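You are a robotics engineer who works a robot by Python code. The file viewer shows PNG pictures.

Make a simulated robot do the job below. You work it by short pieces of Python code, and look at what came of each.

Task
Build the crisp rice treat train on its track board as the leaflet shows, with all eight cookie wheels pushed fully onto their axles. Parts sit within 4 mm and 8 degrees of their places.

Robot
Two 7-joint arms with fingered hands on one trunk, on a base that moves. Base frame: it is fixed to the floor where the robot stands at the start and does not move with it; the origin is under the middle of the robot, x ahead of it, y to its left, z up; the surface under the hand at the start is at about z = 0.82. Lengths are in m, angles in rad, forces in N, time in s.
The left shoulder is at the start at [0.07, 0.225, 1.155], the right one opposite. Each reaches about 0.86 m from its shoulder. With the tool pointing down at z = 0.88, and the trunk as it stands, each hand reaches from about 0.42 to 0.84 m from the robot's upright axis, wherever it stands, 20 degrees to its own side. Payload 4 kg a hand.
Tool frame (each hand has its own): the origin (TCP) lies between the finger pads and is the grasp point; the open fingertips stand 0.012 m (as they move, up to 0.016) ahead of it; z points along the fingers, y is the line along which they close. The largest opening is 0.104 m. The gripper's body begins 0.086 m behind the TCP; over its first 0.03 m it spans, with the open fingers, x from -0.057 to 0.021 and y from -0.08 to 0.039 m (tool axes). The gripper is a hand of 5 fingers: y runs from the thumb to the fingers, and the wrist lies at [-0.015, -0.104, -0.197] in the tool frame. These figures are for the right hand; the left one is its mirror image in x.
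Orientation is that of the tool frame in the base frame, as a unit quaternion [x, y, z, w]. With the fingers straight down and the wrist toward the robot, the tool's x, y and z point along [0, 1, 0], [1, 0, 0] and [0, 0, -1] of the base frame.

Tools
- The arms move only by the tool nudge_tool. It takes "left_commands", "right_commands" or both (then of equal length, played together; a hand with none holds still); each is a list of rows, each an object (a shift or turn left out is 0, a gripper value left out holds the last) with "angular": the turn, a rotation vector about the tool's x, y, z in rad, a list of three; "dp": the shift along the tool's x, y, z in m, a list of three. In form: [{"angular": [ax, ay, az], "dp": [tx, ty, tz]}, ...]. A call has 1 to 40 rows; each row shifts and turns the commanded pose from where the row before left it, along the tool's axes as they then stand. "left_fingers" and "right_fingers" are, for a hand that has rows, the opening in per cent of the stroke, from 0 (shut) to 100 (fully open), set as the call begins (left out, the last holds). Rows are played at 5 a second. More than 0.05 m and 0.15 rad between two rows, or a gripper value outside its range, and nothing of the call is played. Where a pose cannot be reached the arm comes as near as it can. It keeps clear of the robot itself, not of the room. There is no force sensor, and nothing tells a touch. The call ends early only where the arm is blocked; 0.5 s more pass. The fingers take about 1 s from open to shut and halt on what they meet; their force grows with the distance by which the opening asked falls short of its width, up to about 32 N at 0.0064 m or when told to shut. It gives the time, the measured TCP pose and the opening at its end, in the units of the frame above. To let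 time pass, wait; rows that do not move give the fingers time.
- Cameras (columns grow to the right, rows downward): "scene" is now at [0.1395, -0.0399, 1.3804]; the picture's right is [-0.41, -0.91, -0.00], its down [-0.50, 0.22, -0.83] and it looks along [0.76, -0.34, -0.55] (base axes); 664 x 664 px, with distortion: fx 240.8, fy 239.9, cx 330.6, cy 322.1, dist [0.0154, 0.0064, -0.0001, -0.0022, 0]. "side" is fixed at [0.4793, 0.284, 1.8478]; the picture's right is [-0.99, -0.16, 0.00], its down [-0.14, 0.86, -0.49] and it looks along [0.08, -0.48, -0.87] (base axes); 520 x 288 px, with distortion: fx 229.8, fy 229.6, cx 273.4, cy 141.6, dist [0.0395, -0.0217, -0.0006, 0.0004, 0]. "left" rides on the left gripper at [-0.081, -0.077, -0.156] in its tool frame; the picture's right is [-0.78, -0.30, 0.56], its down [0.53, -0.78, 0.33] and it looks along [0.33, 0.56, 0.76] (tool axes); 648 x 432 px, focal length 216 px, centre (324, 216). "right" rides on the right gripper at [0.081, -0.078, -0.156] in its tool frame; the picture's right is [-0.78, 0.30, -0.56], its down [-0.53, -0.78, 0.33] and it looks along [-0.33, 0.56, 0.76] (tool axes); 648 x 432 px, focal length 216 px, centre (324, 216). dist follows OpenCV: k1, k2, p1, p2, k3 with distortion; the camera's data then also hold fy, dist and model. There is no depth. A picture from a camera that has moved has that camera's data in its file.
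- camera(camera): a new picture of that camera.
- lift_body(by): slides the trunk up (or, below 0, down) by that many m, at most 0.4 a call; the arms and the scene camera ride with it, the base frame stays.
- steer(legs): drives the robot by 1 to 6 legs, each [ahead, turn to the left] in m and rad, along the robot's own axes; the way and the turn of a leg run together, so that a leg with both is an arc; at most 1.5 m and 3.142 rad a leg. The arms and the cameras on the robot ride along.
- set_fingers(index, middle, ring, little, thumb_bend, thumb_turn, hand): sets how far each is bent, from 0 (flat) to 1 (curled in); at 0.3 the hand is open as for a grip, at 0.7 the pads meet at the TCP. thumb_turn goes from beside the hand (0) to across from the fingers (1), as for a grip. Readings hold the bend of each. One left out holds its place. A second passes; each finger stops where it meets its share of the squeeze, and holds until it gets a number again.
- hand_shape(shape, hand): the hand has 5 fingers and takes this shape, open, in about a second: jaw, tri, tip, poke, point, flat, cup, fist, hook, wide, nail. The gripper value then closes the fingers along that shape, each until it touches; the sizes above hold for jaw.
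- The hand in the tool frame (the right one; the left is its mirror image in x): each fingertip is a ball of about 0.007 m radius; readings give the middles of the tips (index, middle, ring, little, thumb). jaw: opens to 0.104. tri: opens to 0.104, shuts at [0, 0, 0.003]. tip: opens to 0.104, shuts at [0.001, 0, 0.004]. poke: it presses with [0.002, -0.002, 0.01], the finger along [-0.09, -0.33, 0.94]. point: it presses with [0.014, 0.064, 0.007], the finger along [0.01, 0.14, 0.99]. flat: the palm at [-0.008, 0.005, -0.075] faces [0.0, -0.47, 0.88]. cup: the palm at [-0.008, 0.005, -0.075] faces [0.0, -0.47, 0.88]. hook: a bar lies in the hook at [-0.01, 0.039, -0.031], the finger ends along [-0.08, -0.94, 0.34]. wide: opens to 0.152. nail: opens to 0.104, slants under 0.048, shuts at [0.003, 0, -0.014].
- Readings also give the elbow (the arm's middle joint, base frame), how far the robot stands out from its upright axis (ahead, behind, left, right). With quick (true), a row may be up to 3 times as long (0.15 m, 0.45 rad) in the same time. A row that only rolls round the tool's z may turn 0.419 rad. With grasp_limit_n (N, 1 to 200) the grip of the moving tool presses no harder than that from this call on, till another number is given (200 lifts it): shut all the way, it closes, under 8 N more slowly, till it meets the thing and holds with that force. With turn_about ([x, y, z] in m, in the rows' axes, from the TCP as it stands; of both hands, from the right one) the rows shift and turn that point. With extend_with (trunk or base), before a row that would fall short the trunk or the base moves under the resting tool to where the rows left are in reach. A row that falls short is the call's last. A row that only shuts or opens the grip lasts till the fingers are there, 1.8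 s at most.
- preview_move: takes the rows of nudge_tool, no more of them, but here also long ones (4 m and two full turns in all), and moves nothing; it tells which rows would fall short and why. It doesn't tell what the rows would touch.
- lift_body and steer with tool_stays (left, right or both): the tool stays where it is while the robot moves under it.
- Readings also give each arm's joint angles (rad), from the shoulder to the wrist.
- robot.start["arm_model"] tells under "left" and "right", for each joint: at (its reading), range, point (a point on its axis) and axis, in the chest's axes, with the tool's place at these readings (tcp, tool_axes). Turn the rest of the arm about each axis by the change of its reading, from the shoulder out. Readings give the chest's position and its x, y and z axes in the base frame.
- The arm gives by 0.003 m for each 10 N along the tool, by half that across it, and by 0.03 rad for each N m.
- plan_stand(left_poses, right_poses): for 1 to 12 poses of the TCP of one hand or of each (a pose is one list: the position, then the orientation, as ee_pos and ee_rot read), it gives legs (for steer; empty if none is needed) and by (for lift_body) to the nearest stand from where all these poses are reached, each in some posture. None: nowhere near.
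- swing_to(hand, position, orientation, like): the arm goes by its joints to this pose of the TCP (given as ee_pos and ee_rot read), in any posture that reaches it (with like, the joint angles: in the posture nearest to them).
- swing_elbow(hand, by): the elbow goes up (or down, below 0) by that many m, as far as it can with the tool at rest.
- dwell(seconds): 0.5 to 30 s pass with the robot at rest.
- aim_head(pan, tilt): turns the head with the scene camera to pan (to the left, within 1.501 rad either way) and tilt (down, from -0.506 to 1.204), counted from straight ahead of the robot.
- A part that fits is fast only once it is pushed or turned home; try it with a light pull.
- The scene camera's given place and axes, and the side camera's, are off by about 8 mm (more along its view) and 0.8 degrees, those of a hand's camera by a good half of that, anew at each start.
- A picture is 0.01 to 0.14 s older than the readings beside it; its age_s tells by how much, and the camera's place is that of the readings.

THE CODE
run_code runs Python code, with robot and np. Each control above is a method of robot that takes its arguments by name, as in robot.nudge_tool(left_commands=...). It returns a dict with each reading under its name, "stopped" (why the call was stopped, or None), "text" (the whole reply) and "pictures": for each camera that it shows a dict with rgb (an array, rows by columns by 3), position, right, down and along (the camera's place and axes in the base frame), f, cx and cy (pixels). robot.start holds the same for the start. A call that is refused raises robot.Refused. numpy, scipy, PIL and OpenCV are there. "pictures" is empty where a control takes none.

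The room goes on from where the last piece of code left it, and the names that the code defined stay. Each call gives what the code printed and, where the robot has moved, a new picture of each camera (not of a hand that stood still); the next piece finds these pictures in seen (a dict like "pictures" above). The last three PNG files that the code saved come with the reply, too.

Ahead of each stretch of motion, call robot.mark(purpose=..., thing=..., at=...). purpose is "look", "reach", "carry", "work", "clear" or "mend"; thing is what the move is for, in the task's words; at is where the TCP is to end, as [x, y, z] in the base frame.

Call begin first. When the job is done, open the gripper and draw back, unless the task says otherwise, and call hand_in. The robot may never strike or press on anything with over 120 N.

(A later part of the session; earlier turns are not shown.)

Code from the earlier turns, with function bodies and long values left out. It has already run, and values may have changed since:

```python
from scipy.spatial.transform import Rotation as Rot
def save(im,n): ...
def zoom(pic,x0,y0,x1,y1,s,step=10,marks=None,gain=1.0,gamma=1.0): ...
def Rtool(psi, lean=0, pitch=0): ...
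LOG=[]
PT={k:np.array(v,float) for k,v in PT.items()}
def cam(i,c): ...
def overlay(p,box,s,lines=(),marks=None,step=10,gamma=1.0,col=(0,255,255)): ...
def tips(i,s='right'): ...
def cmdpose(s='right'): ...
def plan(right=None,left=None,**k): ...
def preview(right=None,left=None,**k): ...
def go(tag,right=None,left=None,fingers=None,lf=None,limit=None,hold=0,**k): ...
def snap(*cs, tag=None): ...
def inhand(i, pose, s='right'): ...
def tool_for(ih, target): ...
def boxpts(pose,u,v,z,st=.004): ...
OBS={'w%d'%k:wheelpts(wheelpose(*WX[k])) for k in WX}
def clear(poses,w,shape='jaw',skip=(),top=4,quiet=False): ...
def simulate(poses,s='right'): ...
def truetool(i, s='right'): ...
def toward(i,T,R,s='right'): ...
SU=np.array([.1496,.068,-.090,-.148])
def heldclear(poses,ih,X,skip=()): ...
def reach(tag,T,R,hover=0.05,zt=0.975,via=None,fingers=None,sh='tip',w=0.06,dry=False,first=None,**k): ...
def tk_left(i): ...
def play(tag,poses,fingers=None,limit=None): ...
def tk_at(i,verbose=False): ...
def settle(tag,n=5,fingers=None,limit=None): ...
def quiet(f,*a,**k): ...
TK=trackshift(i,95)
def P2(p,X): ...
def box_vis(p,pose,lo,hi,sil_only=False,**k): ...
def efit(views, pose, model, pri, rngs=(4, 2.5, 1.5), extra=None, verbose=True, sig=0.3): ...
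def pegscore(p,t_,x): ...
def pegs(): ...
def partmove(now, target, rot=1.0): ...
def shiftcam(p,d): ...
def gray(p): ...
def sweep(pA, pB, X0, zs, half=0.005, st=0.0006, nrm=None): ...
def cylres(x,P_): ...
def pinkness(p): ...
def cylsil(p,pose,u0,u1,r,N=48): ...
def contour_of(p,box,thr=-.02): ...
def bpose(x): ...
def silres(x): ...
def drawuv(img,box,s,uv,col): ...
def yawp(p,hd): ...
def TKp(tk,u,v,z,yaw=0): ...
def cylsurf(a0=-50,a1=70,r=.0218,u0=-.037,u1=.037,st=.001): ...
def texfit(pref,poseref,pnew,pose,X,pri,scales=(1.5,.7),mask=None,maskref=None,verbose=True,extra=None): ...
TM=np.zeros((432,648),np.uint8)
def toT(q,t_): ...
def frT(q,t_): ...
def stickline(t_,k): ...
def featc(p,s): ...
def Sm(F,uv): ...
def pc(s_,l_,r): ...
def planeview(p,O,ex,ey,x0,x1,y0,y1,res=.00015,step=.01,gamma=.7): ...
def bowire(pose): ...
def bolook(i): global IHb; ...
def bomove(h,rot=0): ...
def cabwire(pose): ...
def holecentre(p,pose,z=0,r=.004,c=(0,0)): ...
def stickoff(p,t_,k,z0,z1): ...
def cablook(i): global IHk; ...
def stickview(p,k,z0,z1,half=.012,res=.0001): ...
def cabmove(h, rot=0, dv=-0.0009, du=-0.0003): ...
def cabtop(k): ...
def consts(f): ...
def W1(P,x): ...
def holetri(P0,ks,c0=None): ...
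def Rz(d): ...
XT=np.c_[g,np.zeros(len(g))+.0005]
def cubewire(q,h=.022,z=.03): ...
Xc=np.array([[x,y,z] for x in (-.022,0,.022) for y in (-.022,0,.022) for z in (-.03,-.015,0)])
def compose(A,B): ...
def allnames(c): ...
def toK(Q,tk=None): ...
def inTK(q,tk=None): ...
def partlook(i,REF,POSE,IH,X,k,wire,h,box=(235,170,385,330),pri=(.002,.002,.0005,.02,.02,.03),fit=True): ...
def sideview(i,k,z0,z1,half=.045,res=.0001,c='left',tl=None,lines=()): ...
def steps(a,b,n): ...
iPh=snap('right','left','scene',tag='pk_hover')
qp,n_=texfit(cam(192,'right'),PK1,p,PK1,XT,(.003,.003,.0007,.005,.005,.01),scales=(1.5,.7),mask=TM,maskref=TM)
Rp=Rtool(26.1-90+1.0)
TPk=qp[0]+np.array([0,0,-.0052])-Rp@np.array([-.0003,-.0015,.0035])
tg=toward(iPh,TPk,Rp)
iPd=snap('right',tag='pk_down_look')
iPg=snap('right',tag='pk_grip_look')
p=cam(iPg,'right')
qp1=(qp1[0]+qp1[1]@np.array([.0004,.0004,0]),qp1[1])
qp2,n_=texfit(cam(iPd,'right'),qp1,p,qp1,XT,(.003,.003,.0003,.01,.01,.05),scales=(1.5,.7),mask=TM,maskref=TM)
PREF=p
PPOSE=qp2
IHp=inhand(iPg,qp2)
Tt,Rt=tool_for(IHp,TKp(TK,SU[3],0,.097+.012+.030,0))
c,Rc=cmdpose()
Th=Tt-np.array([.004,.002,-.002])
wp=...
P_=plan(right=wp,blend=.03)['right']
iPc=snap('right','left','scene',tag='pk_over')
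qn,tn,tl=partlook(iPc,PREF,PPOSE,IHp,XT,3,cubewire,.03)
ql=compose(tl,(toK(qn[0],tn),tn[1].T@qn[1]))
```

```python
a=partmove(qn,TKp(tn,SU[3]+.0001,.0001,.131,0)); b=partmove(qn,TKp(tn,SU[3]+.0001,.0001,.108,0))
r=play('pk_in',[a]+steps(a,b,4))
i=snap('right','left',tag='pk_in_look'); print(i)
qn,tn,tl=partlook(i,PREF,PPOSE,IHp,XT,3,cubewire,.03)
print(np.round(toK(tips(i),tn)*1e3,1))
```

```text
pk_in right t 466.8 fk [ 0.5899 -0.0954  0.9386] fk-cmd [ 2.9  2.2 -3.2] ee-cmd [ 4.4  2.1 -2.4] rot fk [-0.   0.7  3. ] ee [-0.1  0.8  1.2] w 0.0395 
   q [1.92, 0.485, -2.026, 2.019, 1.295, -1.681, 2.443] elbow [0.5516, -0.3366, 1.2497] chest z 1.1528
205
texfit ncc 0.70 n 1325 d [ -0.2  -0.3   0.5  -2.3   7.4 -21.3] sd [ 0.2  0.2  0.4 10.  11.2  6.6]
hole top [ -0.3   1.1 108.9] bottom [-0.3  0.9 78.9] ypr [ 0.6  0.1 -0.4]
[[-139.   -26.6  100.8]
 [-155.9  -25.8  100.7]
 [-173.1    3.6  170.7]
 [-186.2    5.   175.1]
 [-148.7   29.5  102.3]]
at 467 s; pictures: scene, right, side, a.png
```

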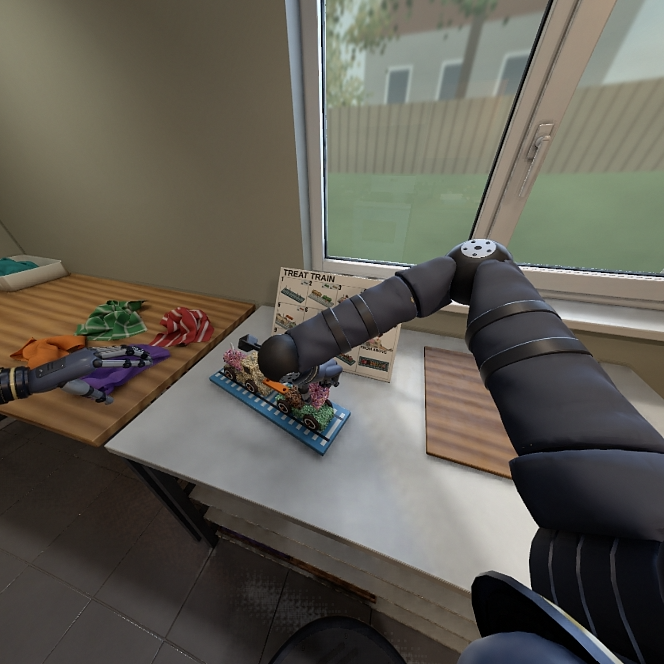

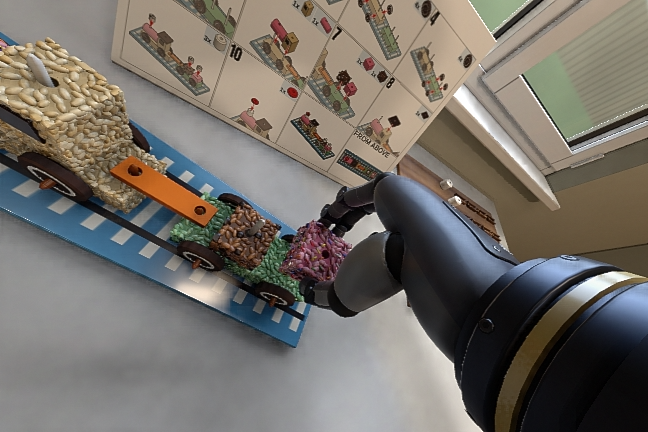

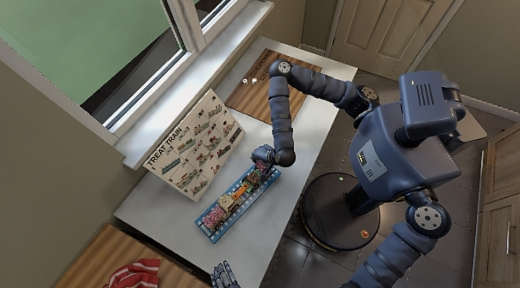

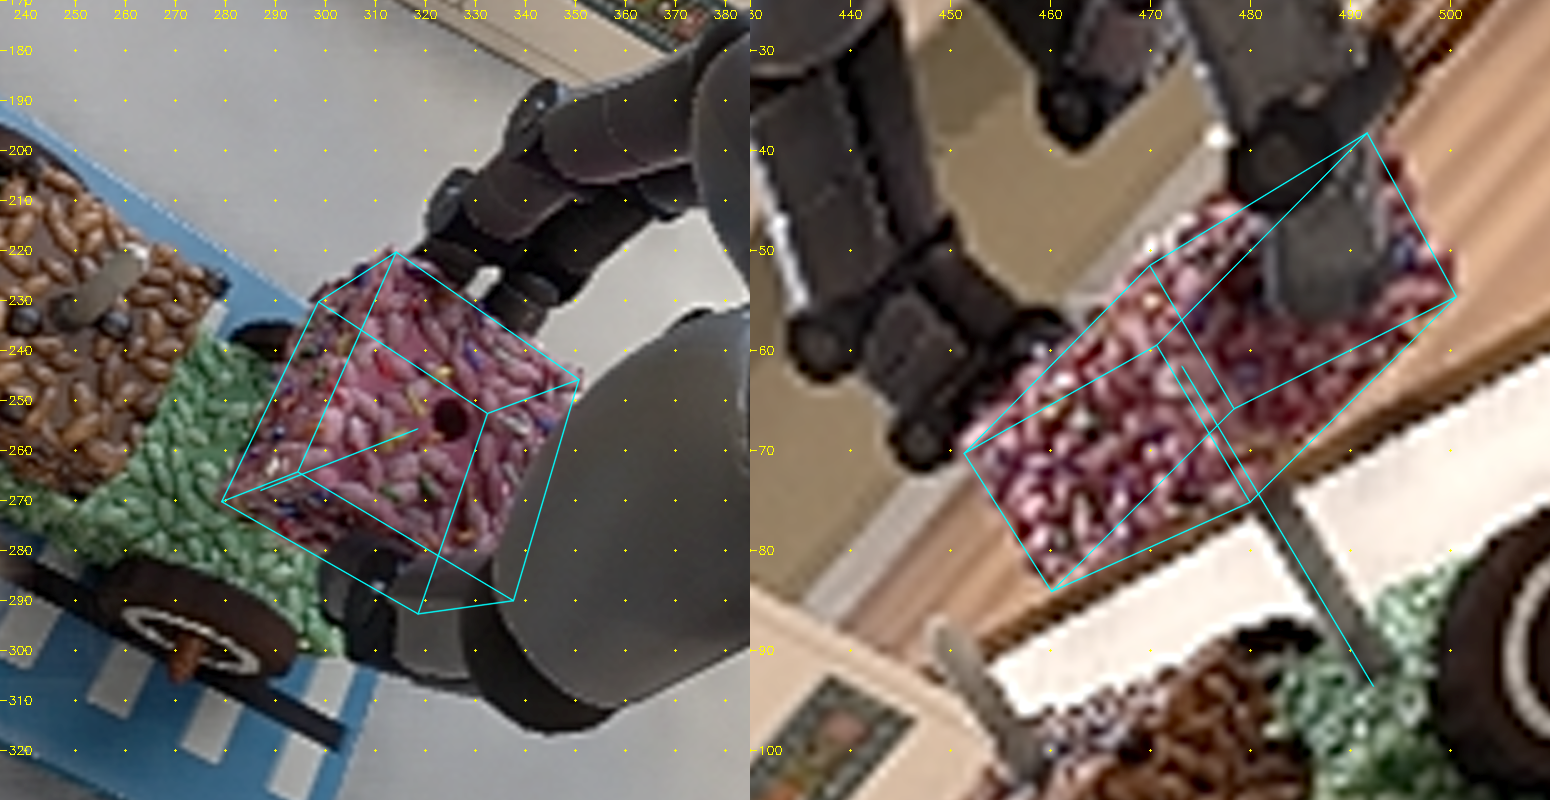

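```python
a=cmdpose(); b=partmove(qn,TKp(tn,SU[3]-.0004,.0005,.0658,0))
mid_=(b[0]+np.array([0,0,.006]),b[1])
r=play('pk_seat',steps(a,mid_,5)+steps(mid_,b,2))
i=snap('right','left',tag='pk_seat_look'); print(i)
qn,tn,tl=partlook(i,PREF,PPOSE,IHp,XT,3,cubewire,.03)
print(np.round(toK(tips(i),tn)*1e3,1))
pL=cam(i,'left')
save(planeview(pL,W1(tl,[SU[3],.031,0]),-tl[1][:,0],tl[1][:,2],-.035,.035,.02,.08,res=.0001,step=.005,gamma=.6),'b.png')
```

```text
pk_seat right t 468.6 fk [ 0.59   -0.0969  0.8963] fk-cmd [ 2.6  1.3 -2.4] ee-cmd [ 4.2  1.8 -2.8] rot fk [ 2.4 -3.3  3.2] ee [ 3.3 -5.9  1.4] w 0.0395 
   q [1.831, 0.473, -2.066, 2.005, 1.21, -1.646, 2.501] elbow [0.5575, -0.3328, 1.2208] chest z 1.1528
206
texfit ncc 0.62 n 1325 d [ -0.1  -0.2   0.4   4.5  -7.4 -12.3] sd [ 0.2  0.2  0.4 10.  11.6  6.5]
hole top [-1.1  0.4 66.3] bottom [-0.5  0.5 36.3] ypr [ 0.6 -1.1  0.2]
[[-140.1  -27.4   58.2]
 [-157.   -26.5   58. ]
 [-174.3    2.8  128. ]
 [-187.4    4.4  132.3]
 [-149.3   28.7   59.8]]
at 469 s; pictures: scene, right, side, a.png, b.png
```

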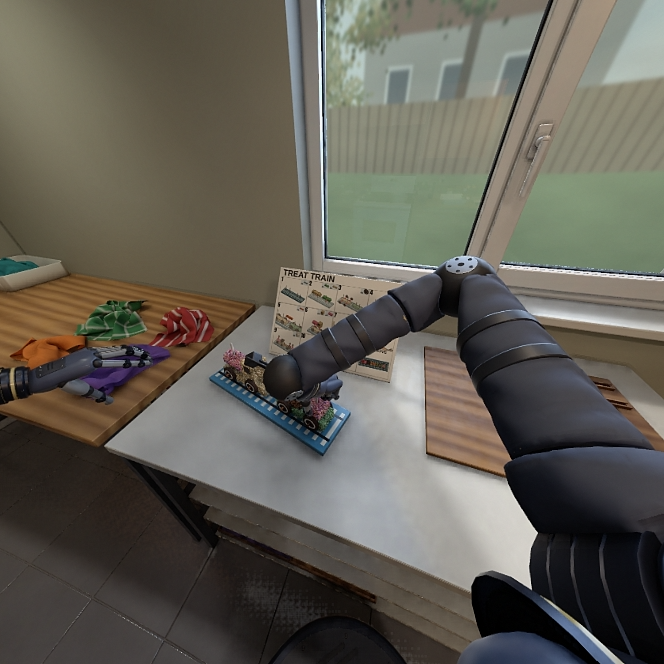

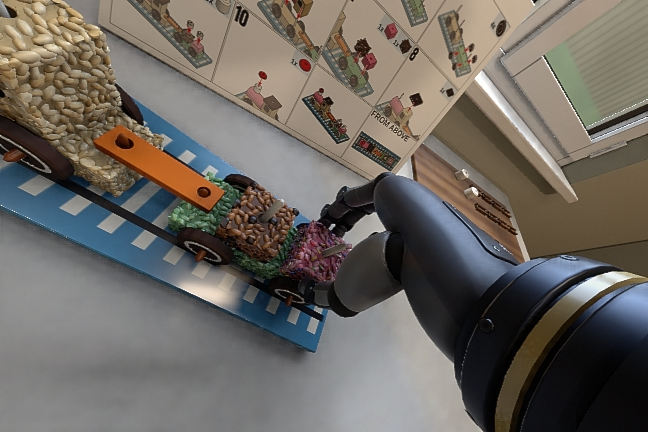

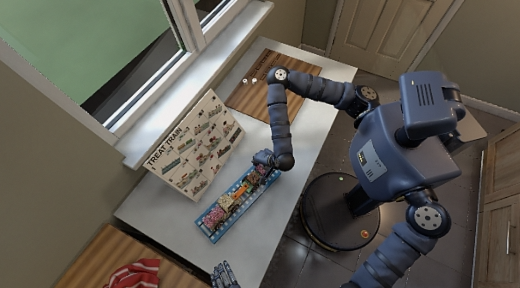

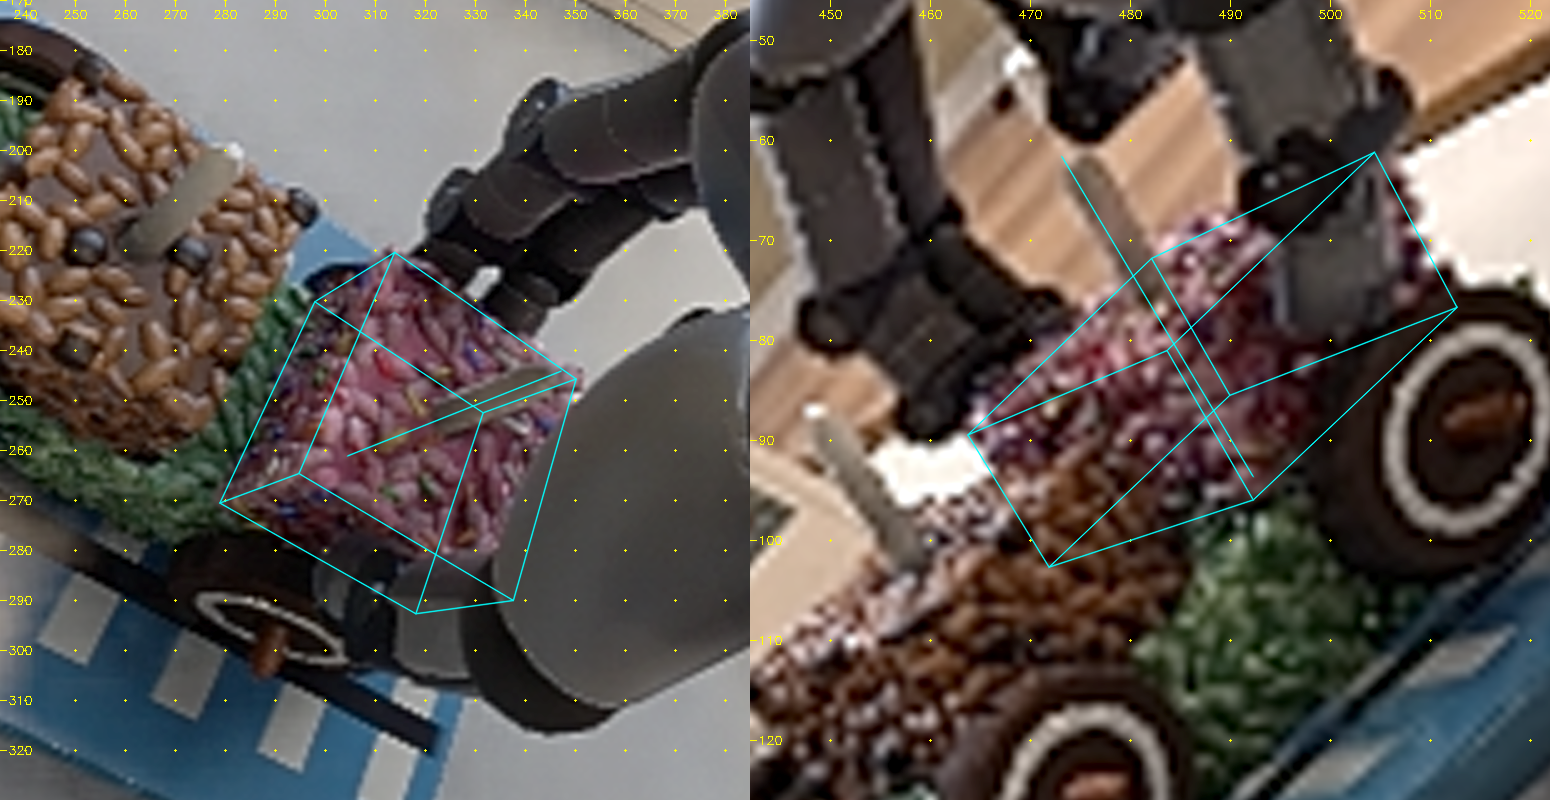

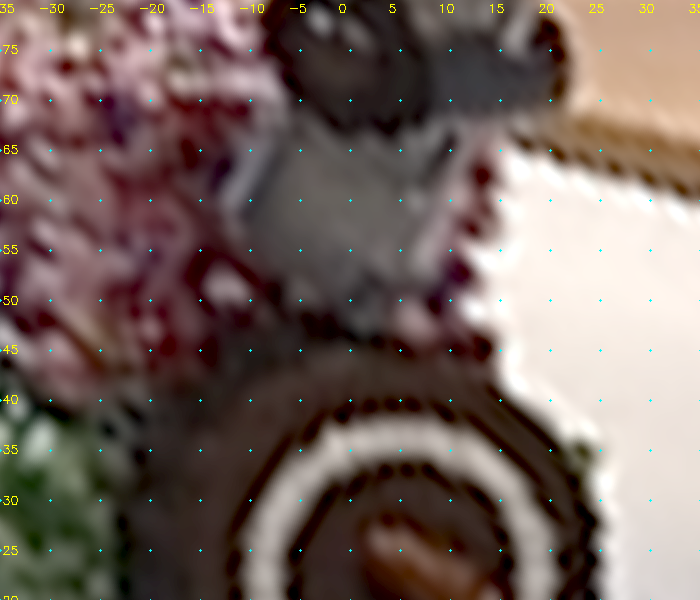

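```python
c,Rc=cmdpose()
robot.mark(purpose='clear',thing='pink cube',at=[float(c[0]),float(c[1]),float(c[2]+.07)])
r=play('pk_open',[(c+np.array([0,0,z]),Rc) for z in (0,.0005,.001,.002,.003,.004,.004,.004)],fingers=62)
i=snap('right','left',tag='pk_open_look'); print(i)
print(np.round(toK(tips(i),tn)*1e3,1))
p=cam(i,'right'); g0=(qn[0]-np.array([0,0,.003]),qn[1])
q3,n_=texfit(cam(206,'right'),qn,p,g0,XT,(.002,.002,.002,.01,.01,.05),scales=(1.4,.8),mask=TM,maskref=TM)
t_=tk_at(i); print(np.round(toK(q3[0],t_)*1e3,1),np.round(Rot.from_matrix(t_[1].T@q3[1]).as_euler('ZYX',degrees=True),1))
pL=cam(i,'left'); tl=quiet(tk_left,i)
a=overlay(p,(235,170,385,330),5,lines=cubewire(q3),gamma=.8)
b=overlay(pL,(430,50,530,150),8,lines=cubewire(TKp(tl,SU[3],0,.063,0)),gamma=.8)
save(np.hstack([a,b]),'a.png')
```

```text
pk_open right t 471.1 fk [ 0.5903 -0.0966  0.8994] fk-cmd [ 2.9  1.6 -3.3] ee-cmd [ 4.4  1.5 -2.5] rot fk [ 3.  -2.6  2.8] ee [ 3.3 -5.9  1.4] w 0.0636 
   q [1.836, 0.475, -2.061, 2.005, 1.216, -1.649, 2.496] elbow [0.5528, -0.3325, 1.2189] chest z 1.1528
207
[[-139.   -40.3   61.1]
 [-155.6  -40.6   62.3]
 [-174.1    5.7  119.6]
 [-185.9    6.5  127.1]
 [-150.2   38.5   62.2]]
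texfit ncc 0.82 n 1314 d [ 1.   0.9 -0.2  6.6  3.9  6.6] sd [0.2 0.3 0.5 7.8 8.5 6.2]
[-147.8    1.5   63.8] [ 1.  -0.8  0.6]
at 471 s; pictures: scene, right, side, a.png
```

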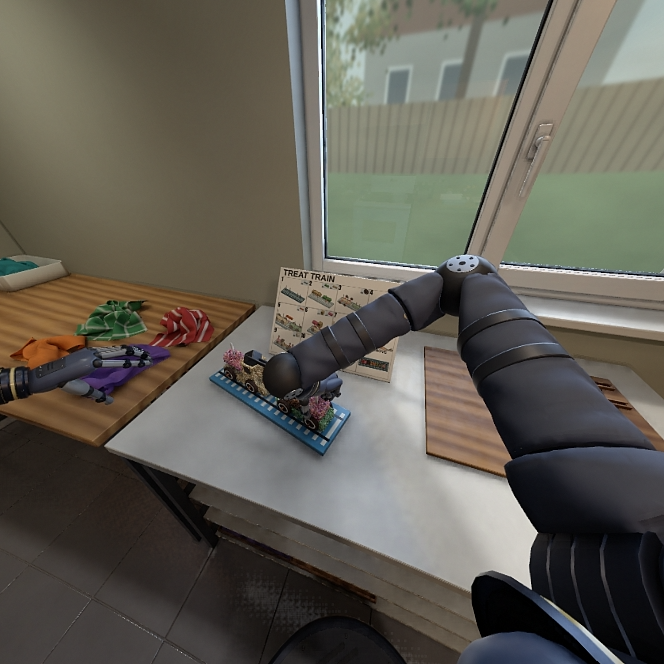

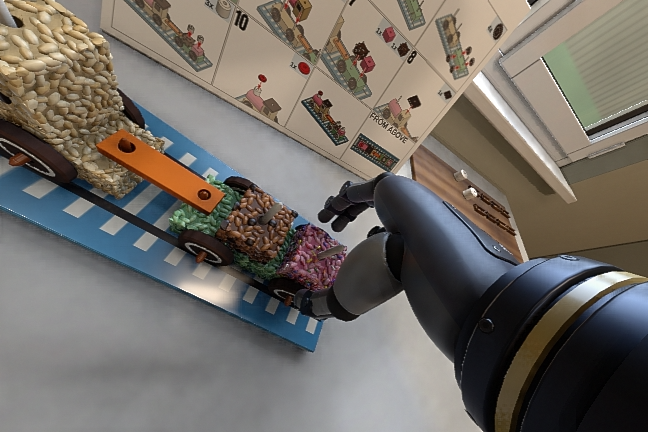

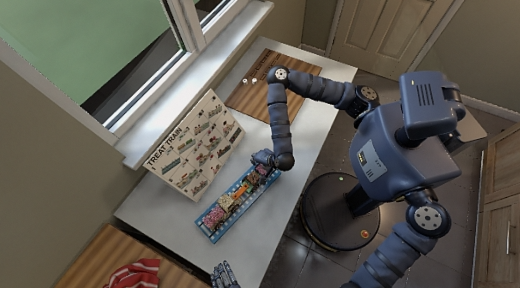

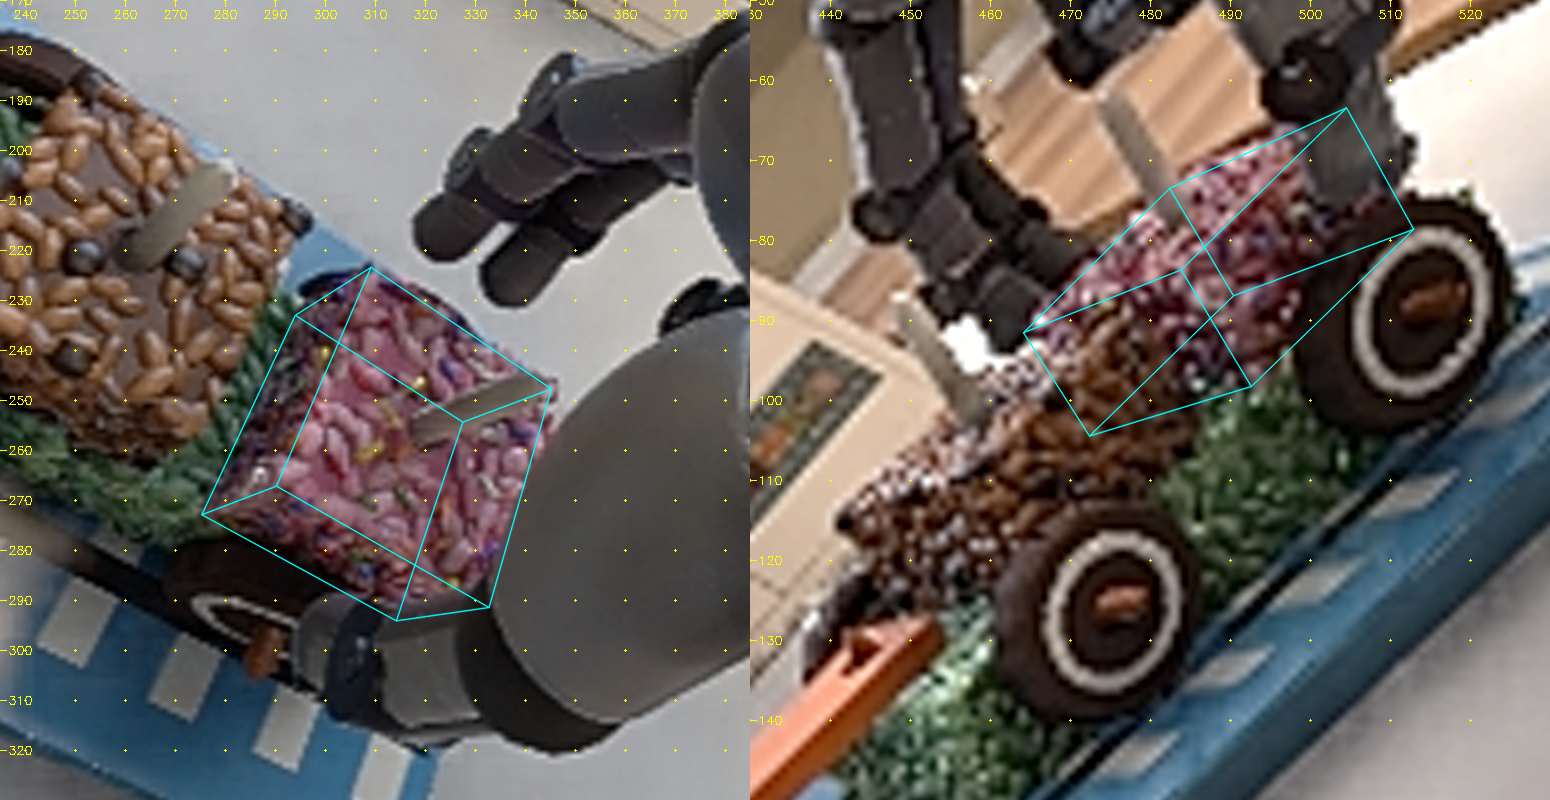

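```python
OBS['pink_on']=boxpts(TKp(TK,SU[3],0,0,0),(-.022,.022),(-.022,.022),(.033,.063))
RF0=(np.array(PT['roof'],float),Rz(-5))
print(holetri(RF0,(163,164,192,200,201)))
ims=[planeview(cam(k,'right'),RF0[0],RF0[1][:,0],RF0[1][:,1],-.045,.045,-.045,.045,res=.0002,step=.01,gamma=.55) for k in (163,164,201)]
save(np.hstack(ims),'a.png')
save(zoom(cam(207,'right'),330,60,450,180,8,step=20,gamma=.9),'b.png')
save(zoom(cam(177,'right'),0,0,190,200,6,step=50,gamma=.8),'c.png')
```

```text
163 (array([ 0.0012, -0.0011]), np.float64(0.004053336411803613), 24)
164 (array([ 0.0005, -0.0016]), np.float64(0.003952618754824285), 15)
192 (array([ 0.0008, -0.0007]), np.float64(0.00431969763308374), 16)
200 (array([ 0.001 , -0.0006]), np.float64(0.0042043429855326015), 23)
201 (array([ 0.0003, -0.0001]), np.float64(0.004333173833316655), 24)
(array([ 0.5837, -0.6874,  0.8387]), [array([-0.45,  0.27]), array([-1.28, -0.73]), array([0.24, 0.  ]), array([ 0.33, -0.06]), array([ 0.6 , -1.66])])
at 471 s; pictures: a.png, b.png, c.png
```

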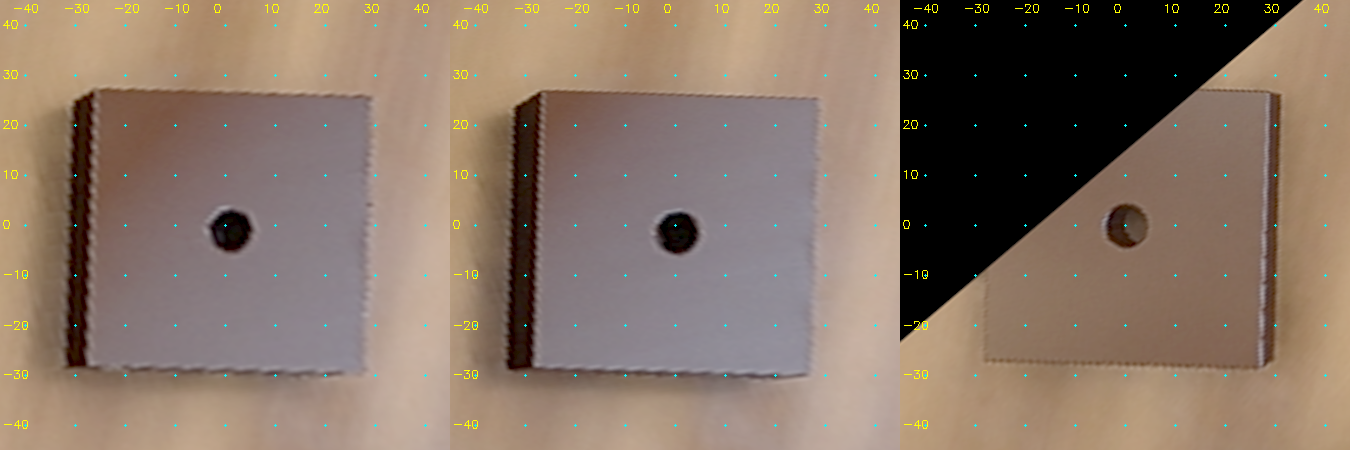

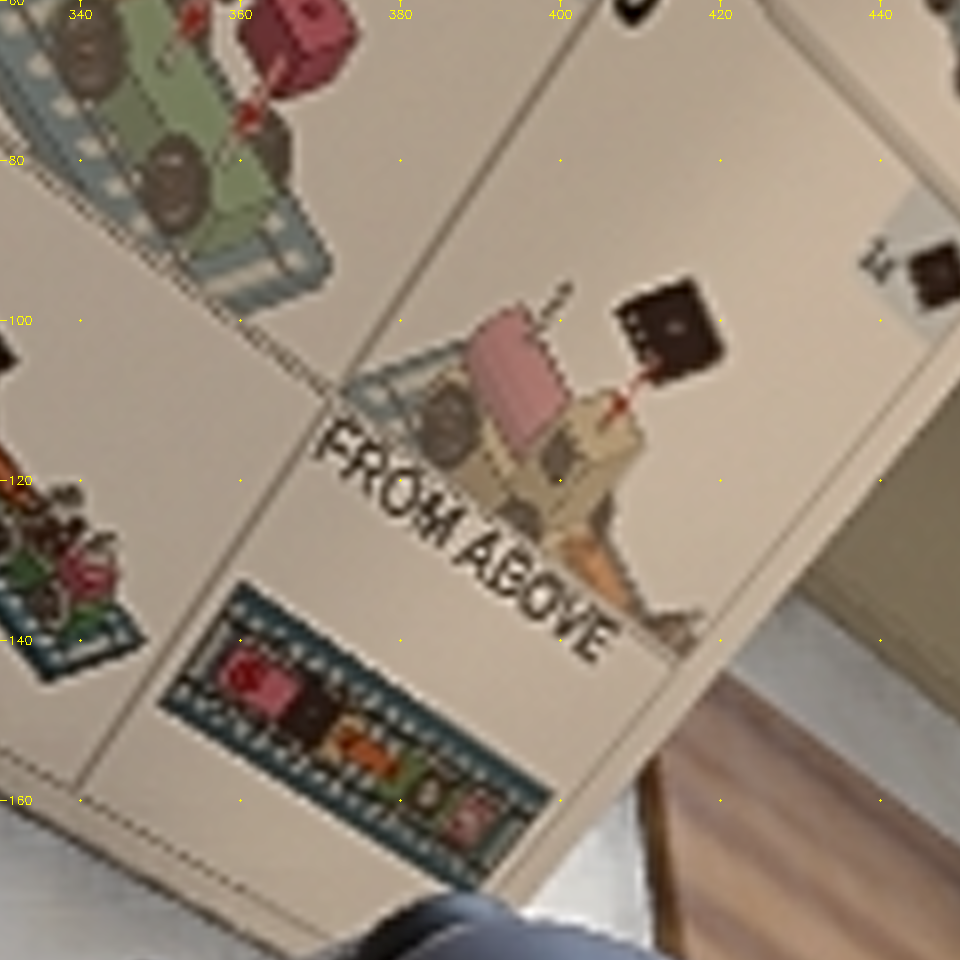

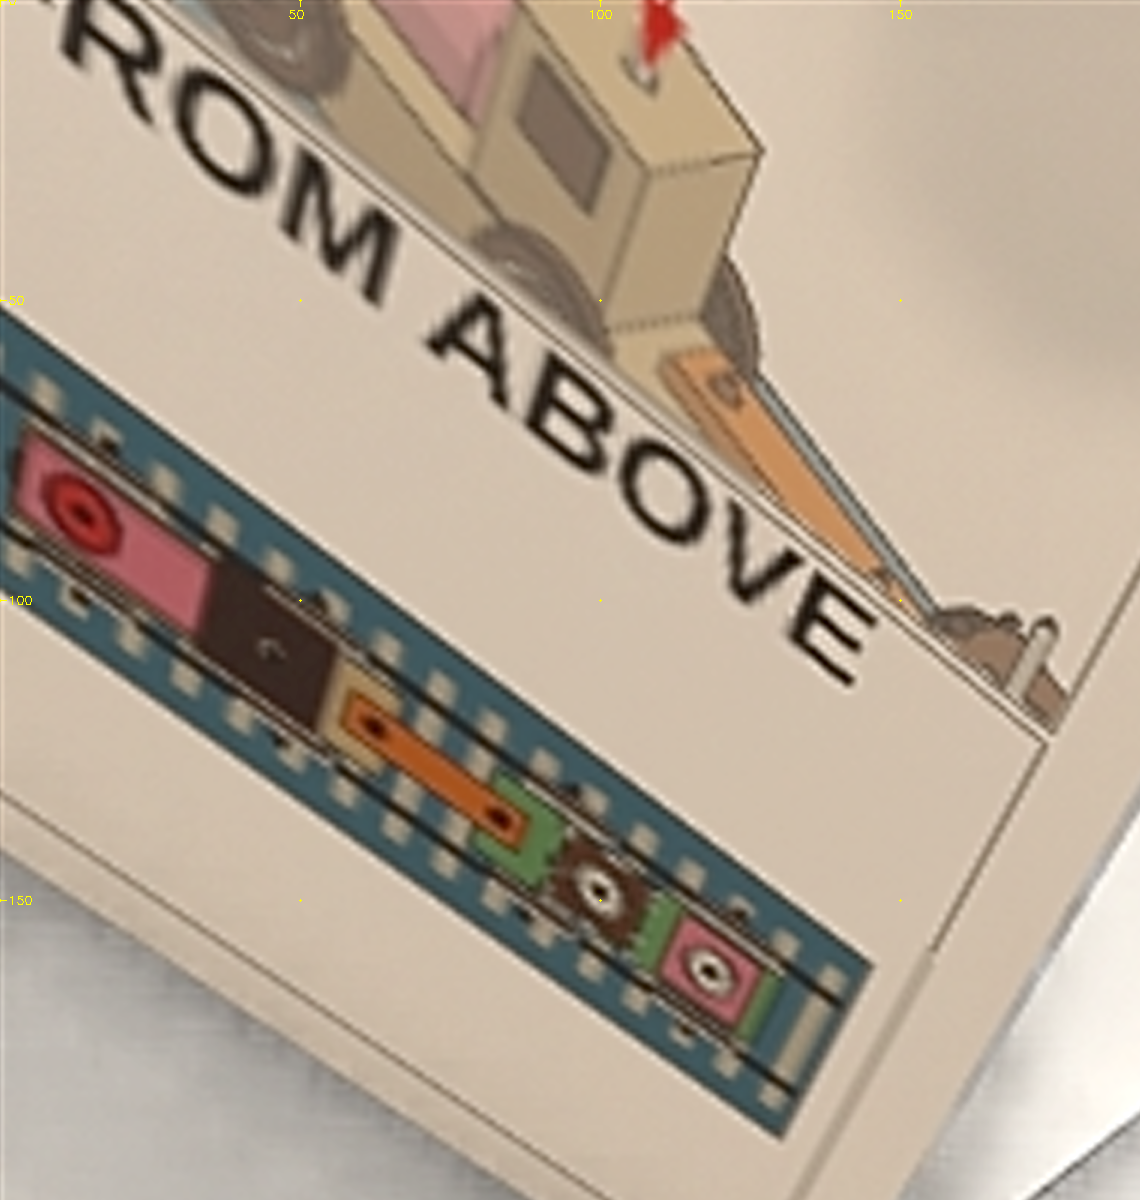

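```python
for k,L in enumerate(LOG):
    if str(L.get('tag','')).startswith('cp') and k<166:
        t=tips(k); print(k,L['tag'],L['right_shape'],round(L['right_width'],4),np.round(t[[0,1,4],2],4),np.round(truetool(k)[0],4) if 'right' in L.get('seen',{}) or 'right' in L['pictures'] else '')
RF0=(np.array([.5837,-.6874,.8387]),Rz(-6.7))
for th in (.006,.008,.010):
    lo=(-.028,-.028,-th); hi=(.028,.028,0)
    def rmodel(p,pose,lo=lo,hi=hi): 
        return box_vis(p,pose,lo,hi)
    try:
        o=efit([(cam(k,'right'),TM) for k in (163,164,200,201,192)],RF0,rmodel,(.003,.003,.003,.002,.002,.05))
        q=o[0] if isinstance(o[0],tuple) else o
        print(th,q[0],Rot.from_matrix(q[1]).as_euler('ZYX',degrees=True))
    except Exception as e:
        import traceback; traceback.print_exc(); break
```

```text
149 cp_reach tip 0.0968 [0.8704 0.9207 0.8723] 
151 cp_down tri 0.0982 [0.8268 0.8274 0.8294] [ 0.3391 -0.8053  0.8311]
152 cp_down2 tri 0.103 [0.8258 0.8273 0.8264] [ 0.3383 -0.804   0.8292]
153 cp_grip tri 0.0919 [0.8259 0.8278 0.8257] 
154 cp_grip2 tri 0.0848 [0.827  0.8272 0.827 ] [ 0.3398 -0.803   0.8303]
155 cp_ease tri 0.0827 [0.8261 0.8287 0.8283] [ 0.3391 -0.8025  0.8309]
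156 cp_lift tri 0.0829 [0.8521 0.8537 0.8542] [ 0.3384 -0.8035  0.8569]
157 cp_carry tri 0.0828 [0.9184 0.9195 0.9199] [0.6689 0.0133 0.9228]
158 cp_near tri 0.0828 [0.8954 0.8966 0.8973] [0.6652 0.0164 0.9   ]
159 cp_insert tri 0.0824 [0.8744 0.8757 0.8765] [0.6649 0.0163 0.8791]
160 cp_set tri 0.0827 [0.8746 0.8759 0.8766] 
161 cp_open tri 0.0944 [0.8765 0.8774 0.8765] [0.6645 0.0181 0.8793]
162 cp_leave tri 0.0946 [0.9595 0.9586 0.9607] [0.6653 0.0173 0.9628]
Traceback (most recent call last):
  File "code313", line 10, in <module>
    o=efit([(cam(k,'right'),TM) for k in (163,164,200,201,192)],RF0,rmodel,(.003,.003,.003,.002,.002,.05))
  File "code226", line 44, in efit
    cur=pertL(pose,d); M=[emeas(p,cur,*model(p,cur),rng=rng,mask=m,F=F) for (p,m),F in zip(views,Fs)]
                          ~~~~~^^^^^^^^^^^^^^^^^^^^^^^^^^^^^^^^^^^^^^^^
TypeError: emeas() got multiple values for argument 'rng'
at 471 s; pictures: none, as the robot has not moved
```

```python
for hx,hy,th in ((.028,.028,.006),(.028,.028,.008),(.028,.028,.010),(.028,.027,.008),(.027,.028,.008)):
    lo=(-hx,-hy,-th); hi=(hx,hy,0)
    def rmodel(p,pose,lo=lo,hi=hi): 
        return box_vis(p,pose,lo,hi)[:2]
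    o=efit([(cam(k,'right'),TM) for k in (163,164,200,201,192)],RF0,rmodel,(.003,.003,.003,.002,.002,.05))
    q=o[0] if isinstance(o[0],tuple) else o
    print(hx,hy,th,q[0],Rot.from_matrix(q[1]).as_euler('ZYX',degrees=True))
    if (hx,hy,th)==(.028,.028,.008): RF1=q
def roofwire(q): return cubewire(q,.028,.008)
ims=[]
for k in (164,200):
    p=cam(k,'right'); uv=P2(p,RF1[0][None])[0].astype(int)
    ims.append(overlay(p,(uv[0]-70,uv[1]-60,uv[0]+70,uv[1]+60),5,lines=roofwire(RF1),gamma=.6))
save(np.hstack(ims),'a.png')
```

```text
efit n [114, 94, 85, 65, 64] mad 0.47 d [-0.1  0.1 -0.6 -2.2 -0.2  8.8] sd [0.  0.  0.1 1.8 1.7 1.6]
0.028 0.028 0.006 [ 0.5836 -0.6873  0.8381] [-6.195  -0.0083 -0.126 ]
efit n [114, 100, 84, 66, 65] mad 0.40 d [-0.2  0.2 -0.3 -1.3  0.8  8.2] sd [0.  0.  0.1 1.8 1.6 1.6]
0.028 0.028 0.008 [ 0.5835 -0.6872  0.8384] [-6.2305  0.0479 -0.0768]
efit n [117, 96, 86, 59, 67] mad 0.50 d [-0.1  0.3  0.1 -0.4  2.5  7.1] sd [0.  0.  0.1 1.8 1.7 1.6]
0.028 0.028 0.01 [ 0.5836 -0.6871  0.8388] [-6.2938  0.1405 -0.0225]
efit n [101, 101, 74, 61, 43] mad 0.45 d [-0.4 -0.4  0.2  2.7  0.9  5. ] sd [0.  0.  0.1 1.8 1.7 1.7]
0.028 0.027 0.008 [ 0.5833 -0.6878  0.8389] [-6.4124  0.0526  0.1529]
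efit n [99, 100, 69, 61, 51] mad 0.41 d [-0.1  0.3 -1.9 -2.3 -1.   6.7] sd [0.  0.  0.1 1.8 1.9 1.5]
0.027 0.028 0.008 [ 0.5836 -0.6871  0.8368] [-6.3152 -0.0578 -0.1338]
at 471 s; pictures: a.png
```

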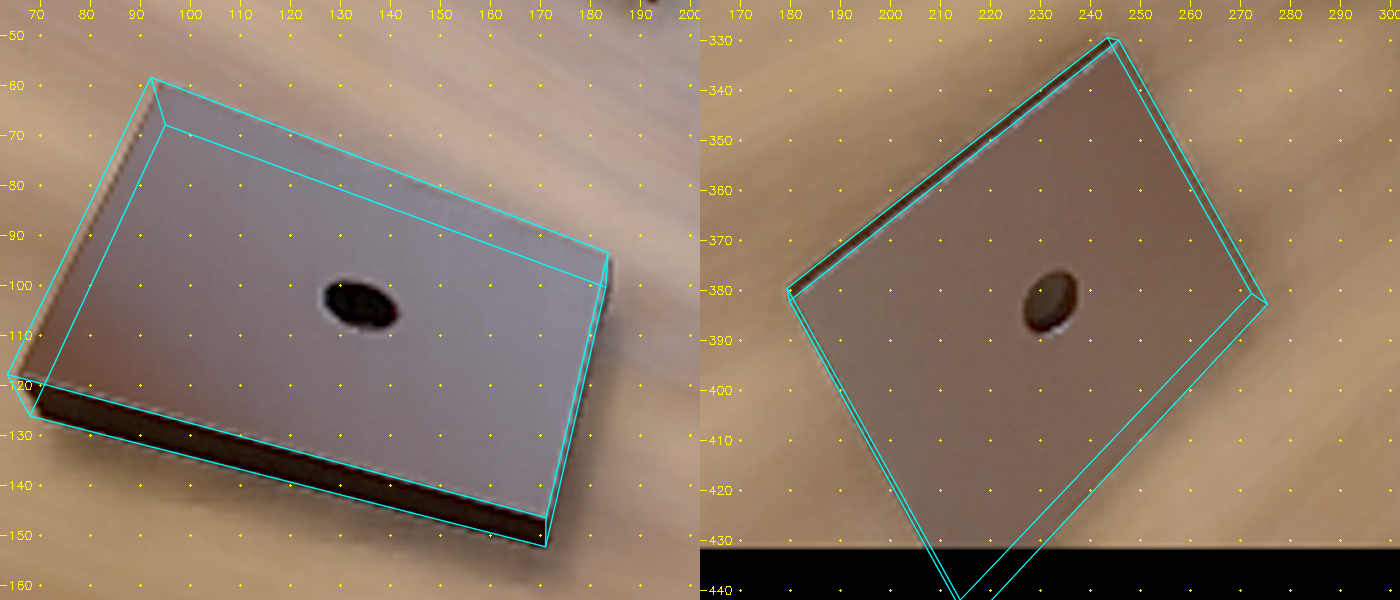

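```python
loc=np.array([[.0081,.044,.0049],[-.009,.044,.0040],[.0005,-.045,.0028]])
for ln in (-1.2,1.2): print(ln,np.round((loc@Rtool(-6.2,ln).T)[:,2]*1e3,1))
ln=min((-1.1,1.1),key=lambda l:np.ptp((loc@Rtool(-6.2,l).T)[:,2]))
Rf=Rtool(-6.2,ln); LNR=ln
GOF=np.array([-.0003,-.002,.0038])
TF=np.r_[RF1[0][:2],.8392]-Rf@GOF
c,Rc=cmdpose()
first=(c+np.array([0,0,.06]),Rc)
via=[(np.array([.595,-.20,.995]),Rtool(-30)),(np.array([.60,-.42,.985]),Rtool(-18)),(np.array([.587,-.60,.94]),Rtool(-9))]
robot.mark(purpose='reach',thing='chocolate roof',at=[float(x) for x in TF])
reach('rf_reach',TF-np.array([.003,.002,-.002]),Rf,hover=.045,first=[first],via=via,sh='tri',w=.078,fingers=74,dry=True)
```

```text
-1.2 [-4.7 -4.2 -2.8]
1.2 [-5.1 -3.8 -2.8]
18 rows
clear mm [('s3', 34.8, 2), ('roof', 39.7, 5), ('pink_on', 41.5, 2), ('brown_on', 50.4, 2)]
ik err 0.0000 margin 0.10 [ 1.39  2.19 -1.73  1.72  1.63 -0.61  0.03] elbow z 1.18
not played
at 471 s; pictures: none, as the robot has not moved
```

```python
best=min(((l,pt) for l in np.arange(-2,2.1,.25) for pt in np.arange(-2,2.1,.25)),key=lambda a:np.ptp((loc@Rtool(-6.2,a[0],a[1]).T)[:,2])+1e-4*abs(a[0]))
print(best,np.round((loc@Rtool(-6.2,*best).T)[:,2]*1e3,1))
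best=(0,best[1])
Rf=Rtool(-6.2,*best); print(np.round((loc@Rf.T)[:,2]*1e3,1))
TF=np.r_[RF1[0][:2],.8392]-Rf@GOF
reach('rf_reach',TF-np.array([.003,.002,-.002]),Rf,hover=.045,first=[first],via=via,sh='tri',w=.078,fingers=74)
iFh=snap('right','left','scene',tag='rf_hover'); print(iFh)
lo=(-.028,-.028,-.008); hi=(.028,.028,0)
def rmodel(p,pose): return box_vis(p,pose,(-.028,-.028,-.008),(.028,.028,0))[:2]
p=cam(iFh,'right')
o=efit([(p,TM)],RF1,rmodel,(.003,.003,.0005,.002,.002,.03)); qf=o[0] if isinstance(o[0],tuple) else o
print(qf[0],holecentre(p,qf))
print(np.round((tips(iFh)-qf[0])@qf[1]*1e3,1))
a=overlay(p,(235,170,385,330),5,lines=roofwire(qf),gamma=.7)
pL=cam(iFh,'left'); tl=quiet(tk_left,iFh)
b=overlay(pL,(430,50,530,150),8,lines=cubewire(TKp(tl,SU[3],0,.063,0)),gamma=.8)
save(np.hstack([a,b]),'a.png')
```

```text
(np.float64(-2.0), np.float64(1.0)) [-3.8 -3.5 -3.6]
[-4.1 -3.2 -3.6]
18 rows
clear mm [('s3', 34.8, 2), ('roof', 39.2, 14), ('pink_on', 41.5, 2), ('brown_on', 50.4, 2)]
ik err 0.0000 margin 0.10 [ 1.36  2.2  -1.73  1.74  1.6  -0.57  0.07] elbow z 1.19
rf_reach right t 475.1 fk [ 0.5894 -0.6879  0.8883] fk-cmd [ 4.7  1.4 -1.7] ee-cmd [ 4.3  1.1 -2.6] rot fk [ 1.1 -3.5 -0.7] ee [ 0.8 -2.4  0.7] w 0.0766 
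   q [2.243, 2.335, -1.892, 1.733, 1.19, -1.155, -0.061] elbow [0.185, -0.6225, 1.0163] chest z 1.1532
208
efit n [106] mad 0.24 d [  0.8   0.4   0.   -1.1   0.3 -21.9] sd [0.1 0.2 0.4 2.  2.  4.3]
[ 0.5844 -0.6869  0.8384] (array([ 0.0006, -0.0002]), np.float64(0.004132578154348921), 24)
[[ 50.8   8.4  46.8]
 [ 51.2  -8.4  46.3]
 [ -3.3 -25.7 104.3]
 [ -4.4 -37.4 111.9]
 [-40.6  -1.3  45.8]]
at 475 s; pictures: scene, right, side, a.png
```

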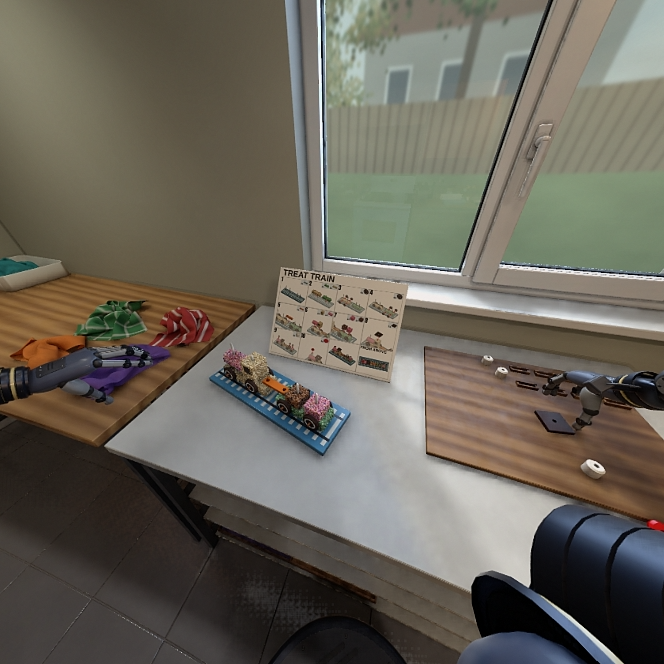

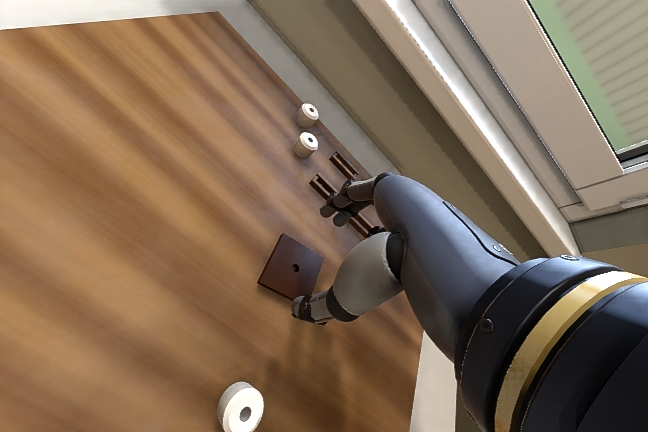

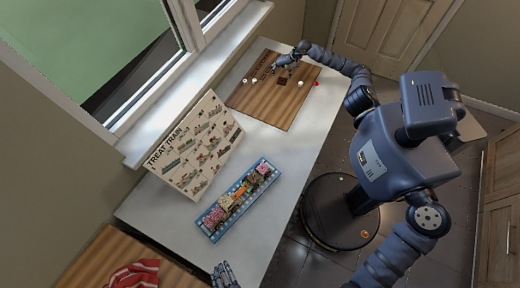

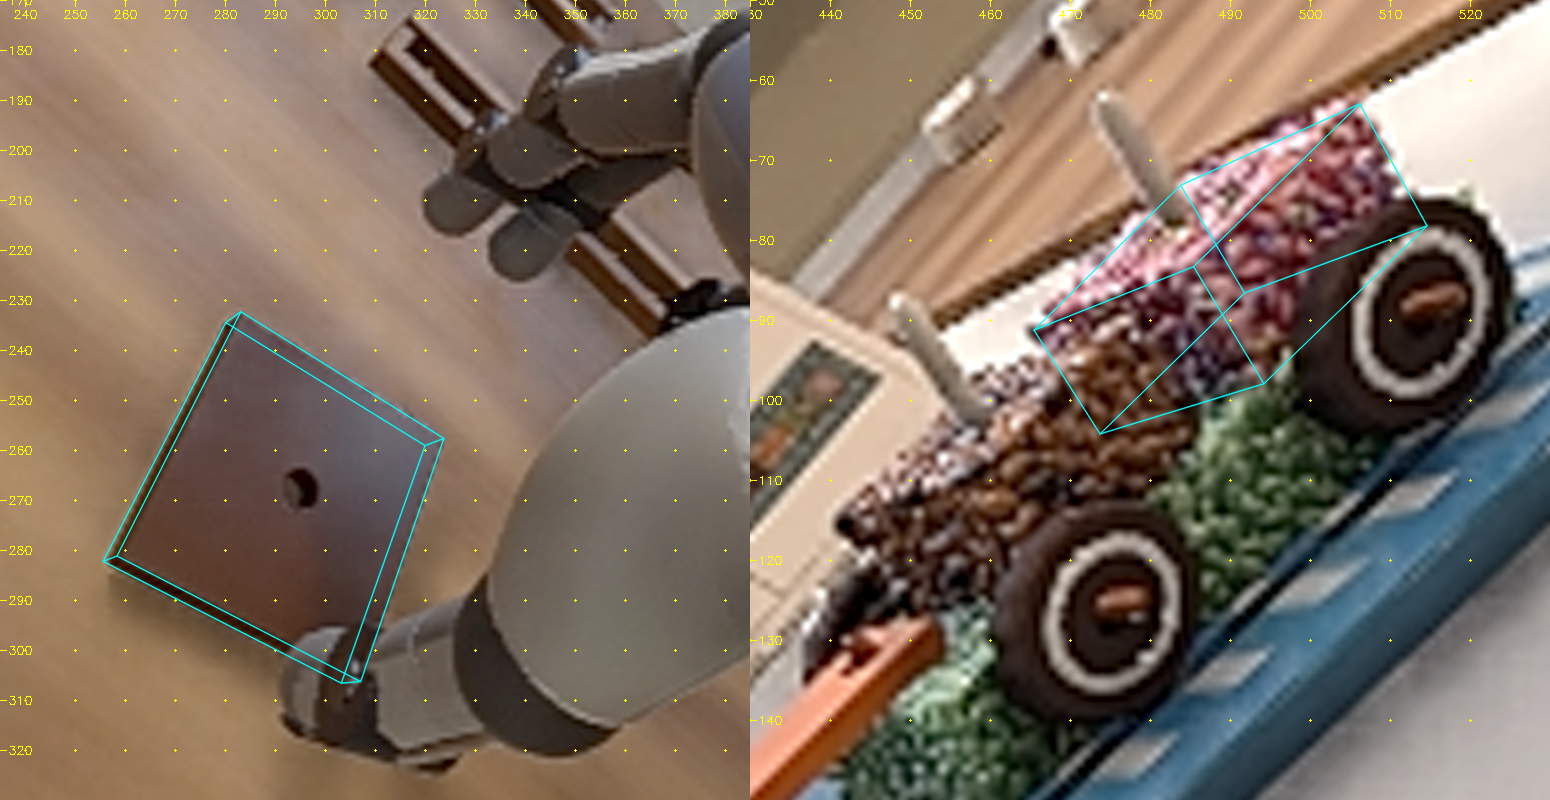

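```python
Rf=Rtool(-7.0,*best)
TF=np.r_[qf[0][:2]+[.0003,-.0001],.8408]-Rf@GOF
tg=toward(iFh,TF,Rf)
r=go('rf_down',right=[tg])
iFd=snap('right',tag='rf_down_look'); print(iFd)
p=cam(iFd,'right')
o=efit([(p,TM)],qf,rmodel,(.003,.003,.0005,.002,.002,.03)); qf1=o[0] if isinstance(o[0],tuple) else o
print(qf1[0],holecentre(p,qf1))
print(np.round((tips(iFd)-qf1[0])@qf1[1]*1e3,1), tips(iFd)[:,2], truetool(iFd)[0])
save(overlay(p,(235,170,385,330),5,lines=roofwire(qf1),gamma=.7),'a.png')
```

```text
rf_down right t 475.7 fk [ 0.5847 -0.685   0.8438] fk-cmd [ 3.3  2.6 -2.5] ee-cmd [ 3.8  3.1 -3.6] rot fk [ 0.9  1.4 -0.6] ee [ 2.3 -0.3 -0.2] w 0.0765 
   q [2.272, 2.379, -2.004, 1.712, 1.138, -1.063, -0.065] elbow [0.1753, -0.6132, 0.999] chest z 1.1547
209
efit n [71] mad 0.19 d [-1.9 -0.4 -0.3 -0.2  0.6 11.1] sd [0.2 0.2 0.4 2.  2.  4.3]
[ 0.5825 -0.6871  0.8381] (array([0.0003, 0.0001]), np.float64(0.0042059567166819545), 24)
[[ 47.9  10.    2.2]
 [ 47.8  -6.8   1.8]
 [ -6.7 -22.7  60.2]
 [ -8.  -34.3  67.8]
 [-43.8   2.5   1.9]] [0.8402 0.8398 0.8984 0.9061 0.8401] [ 0.5847 -0.685   0.8438]
at 476 s; pictures: scene, right, side, a.png
```

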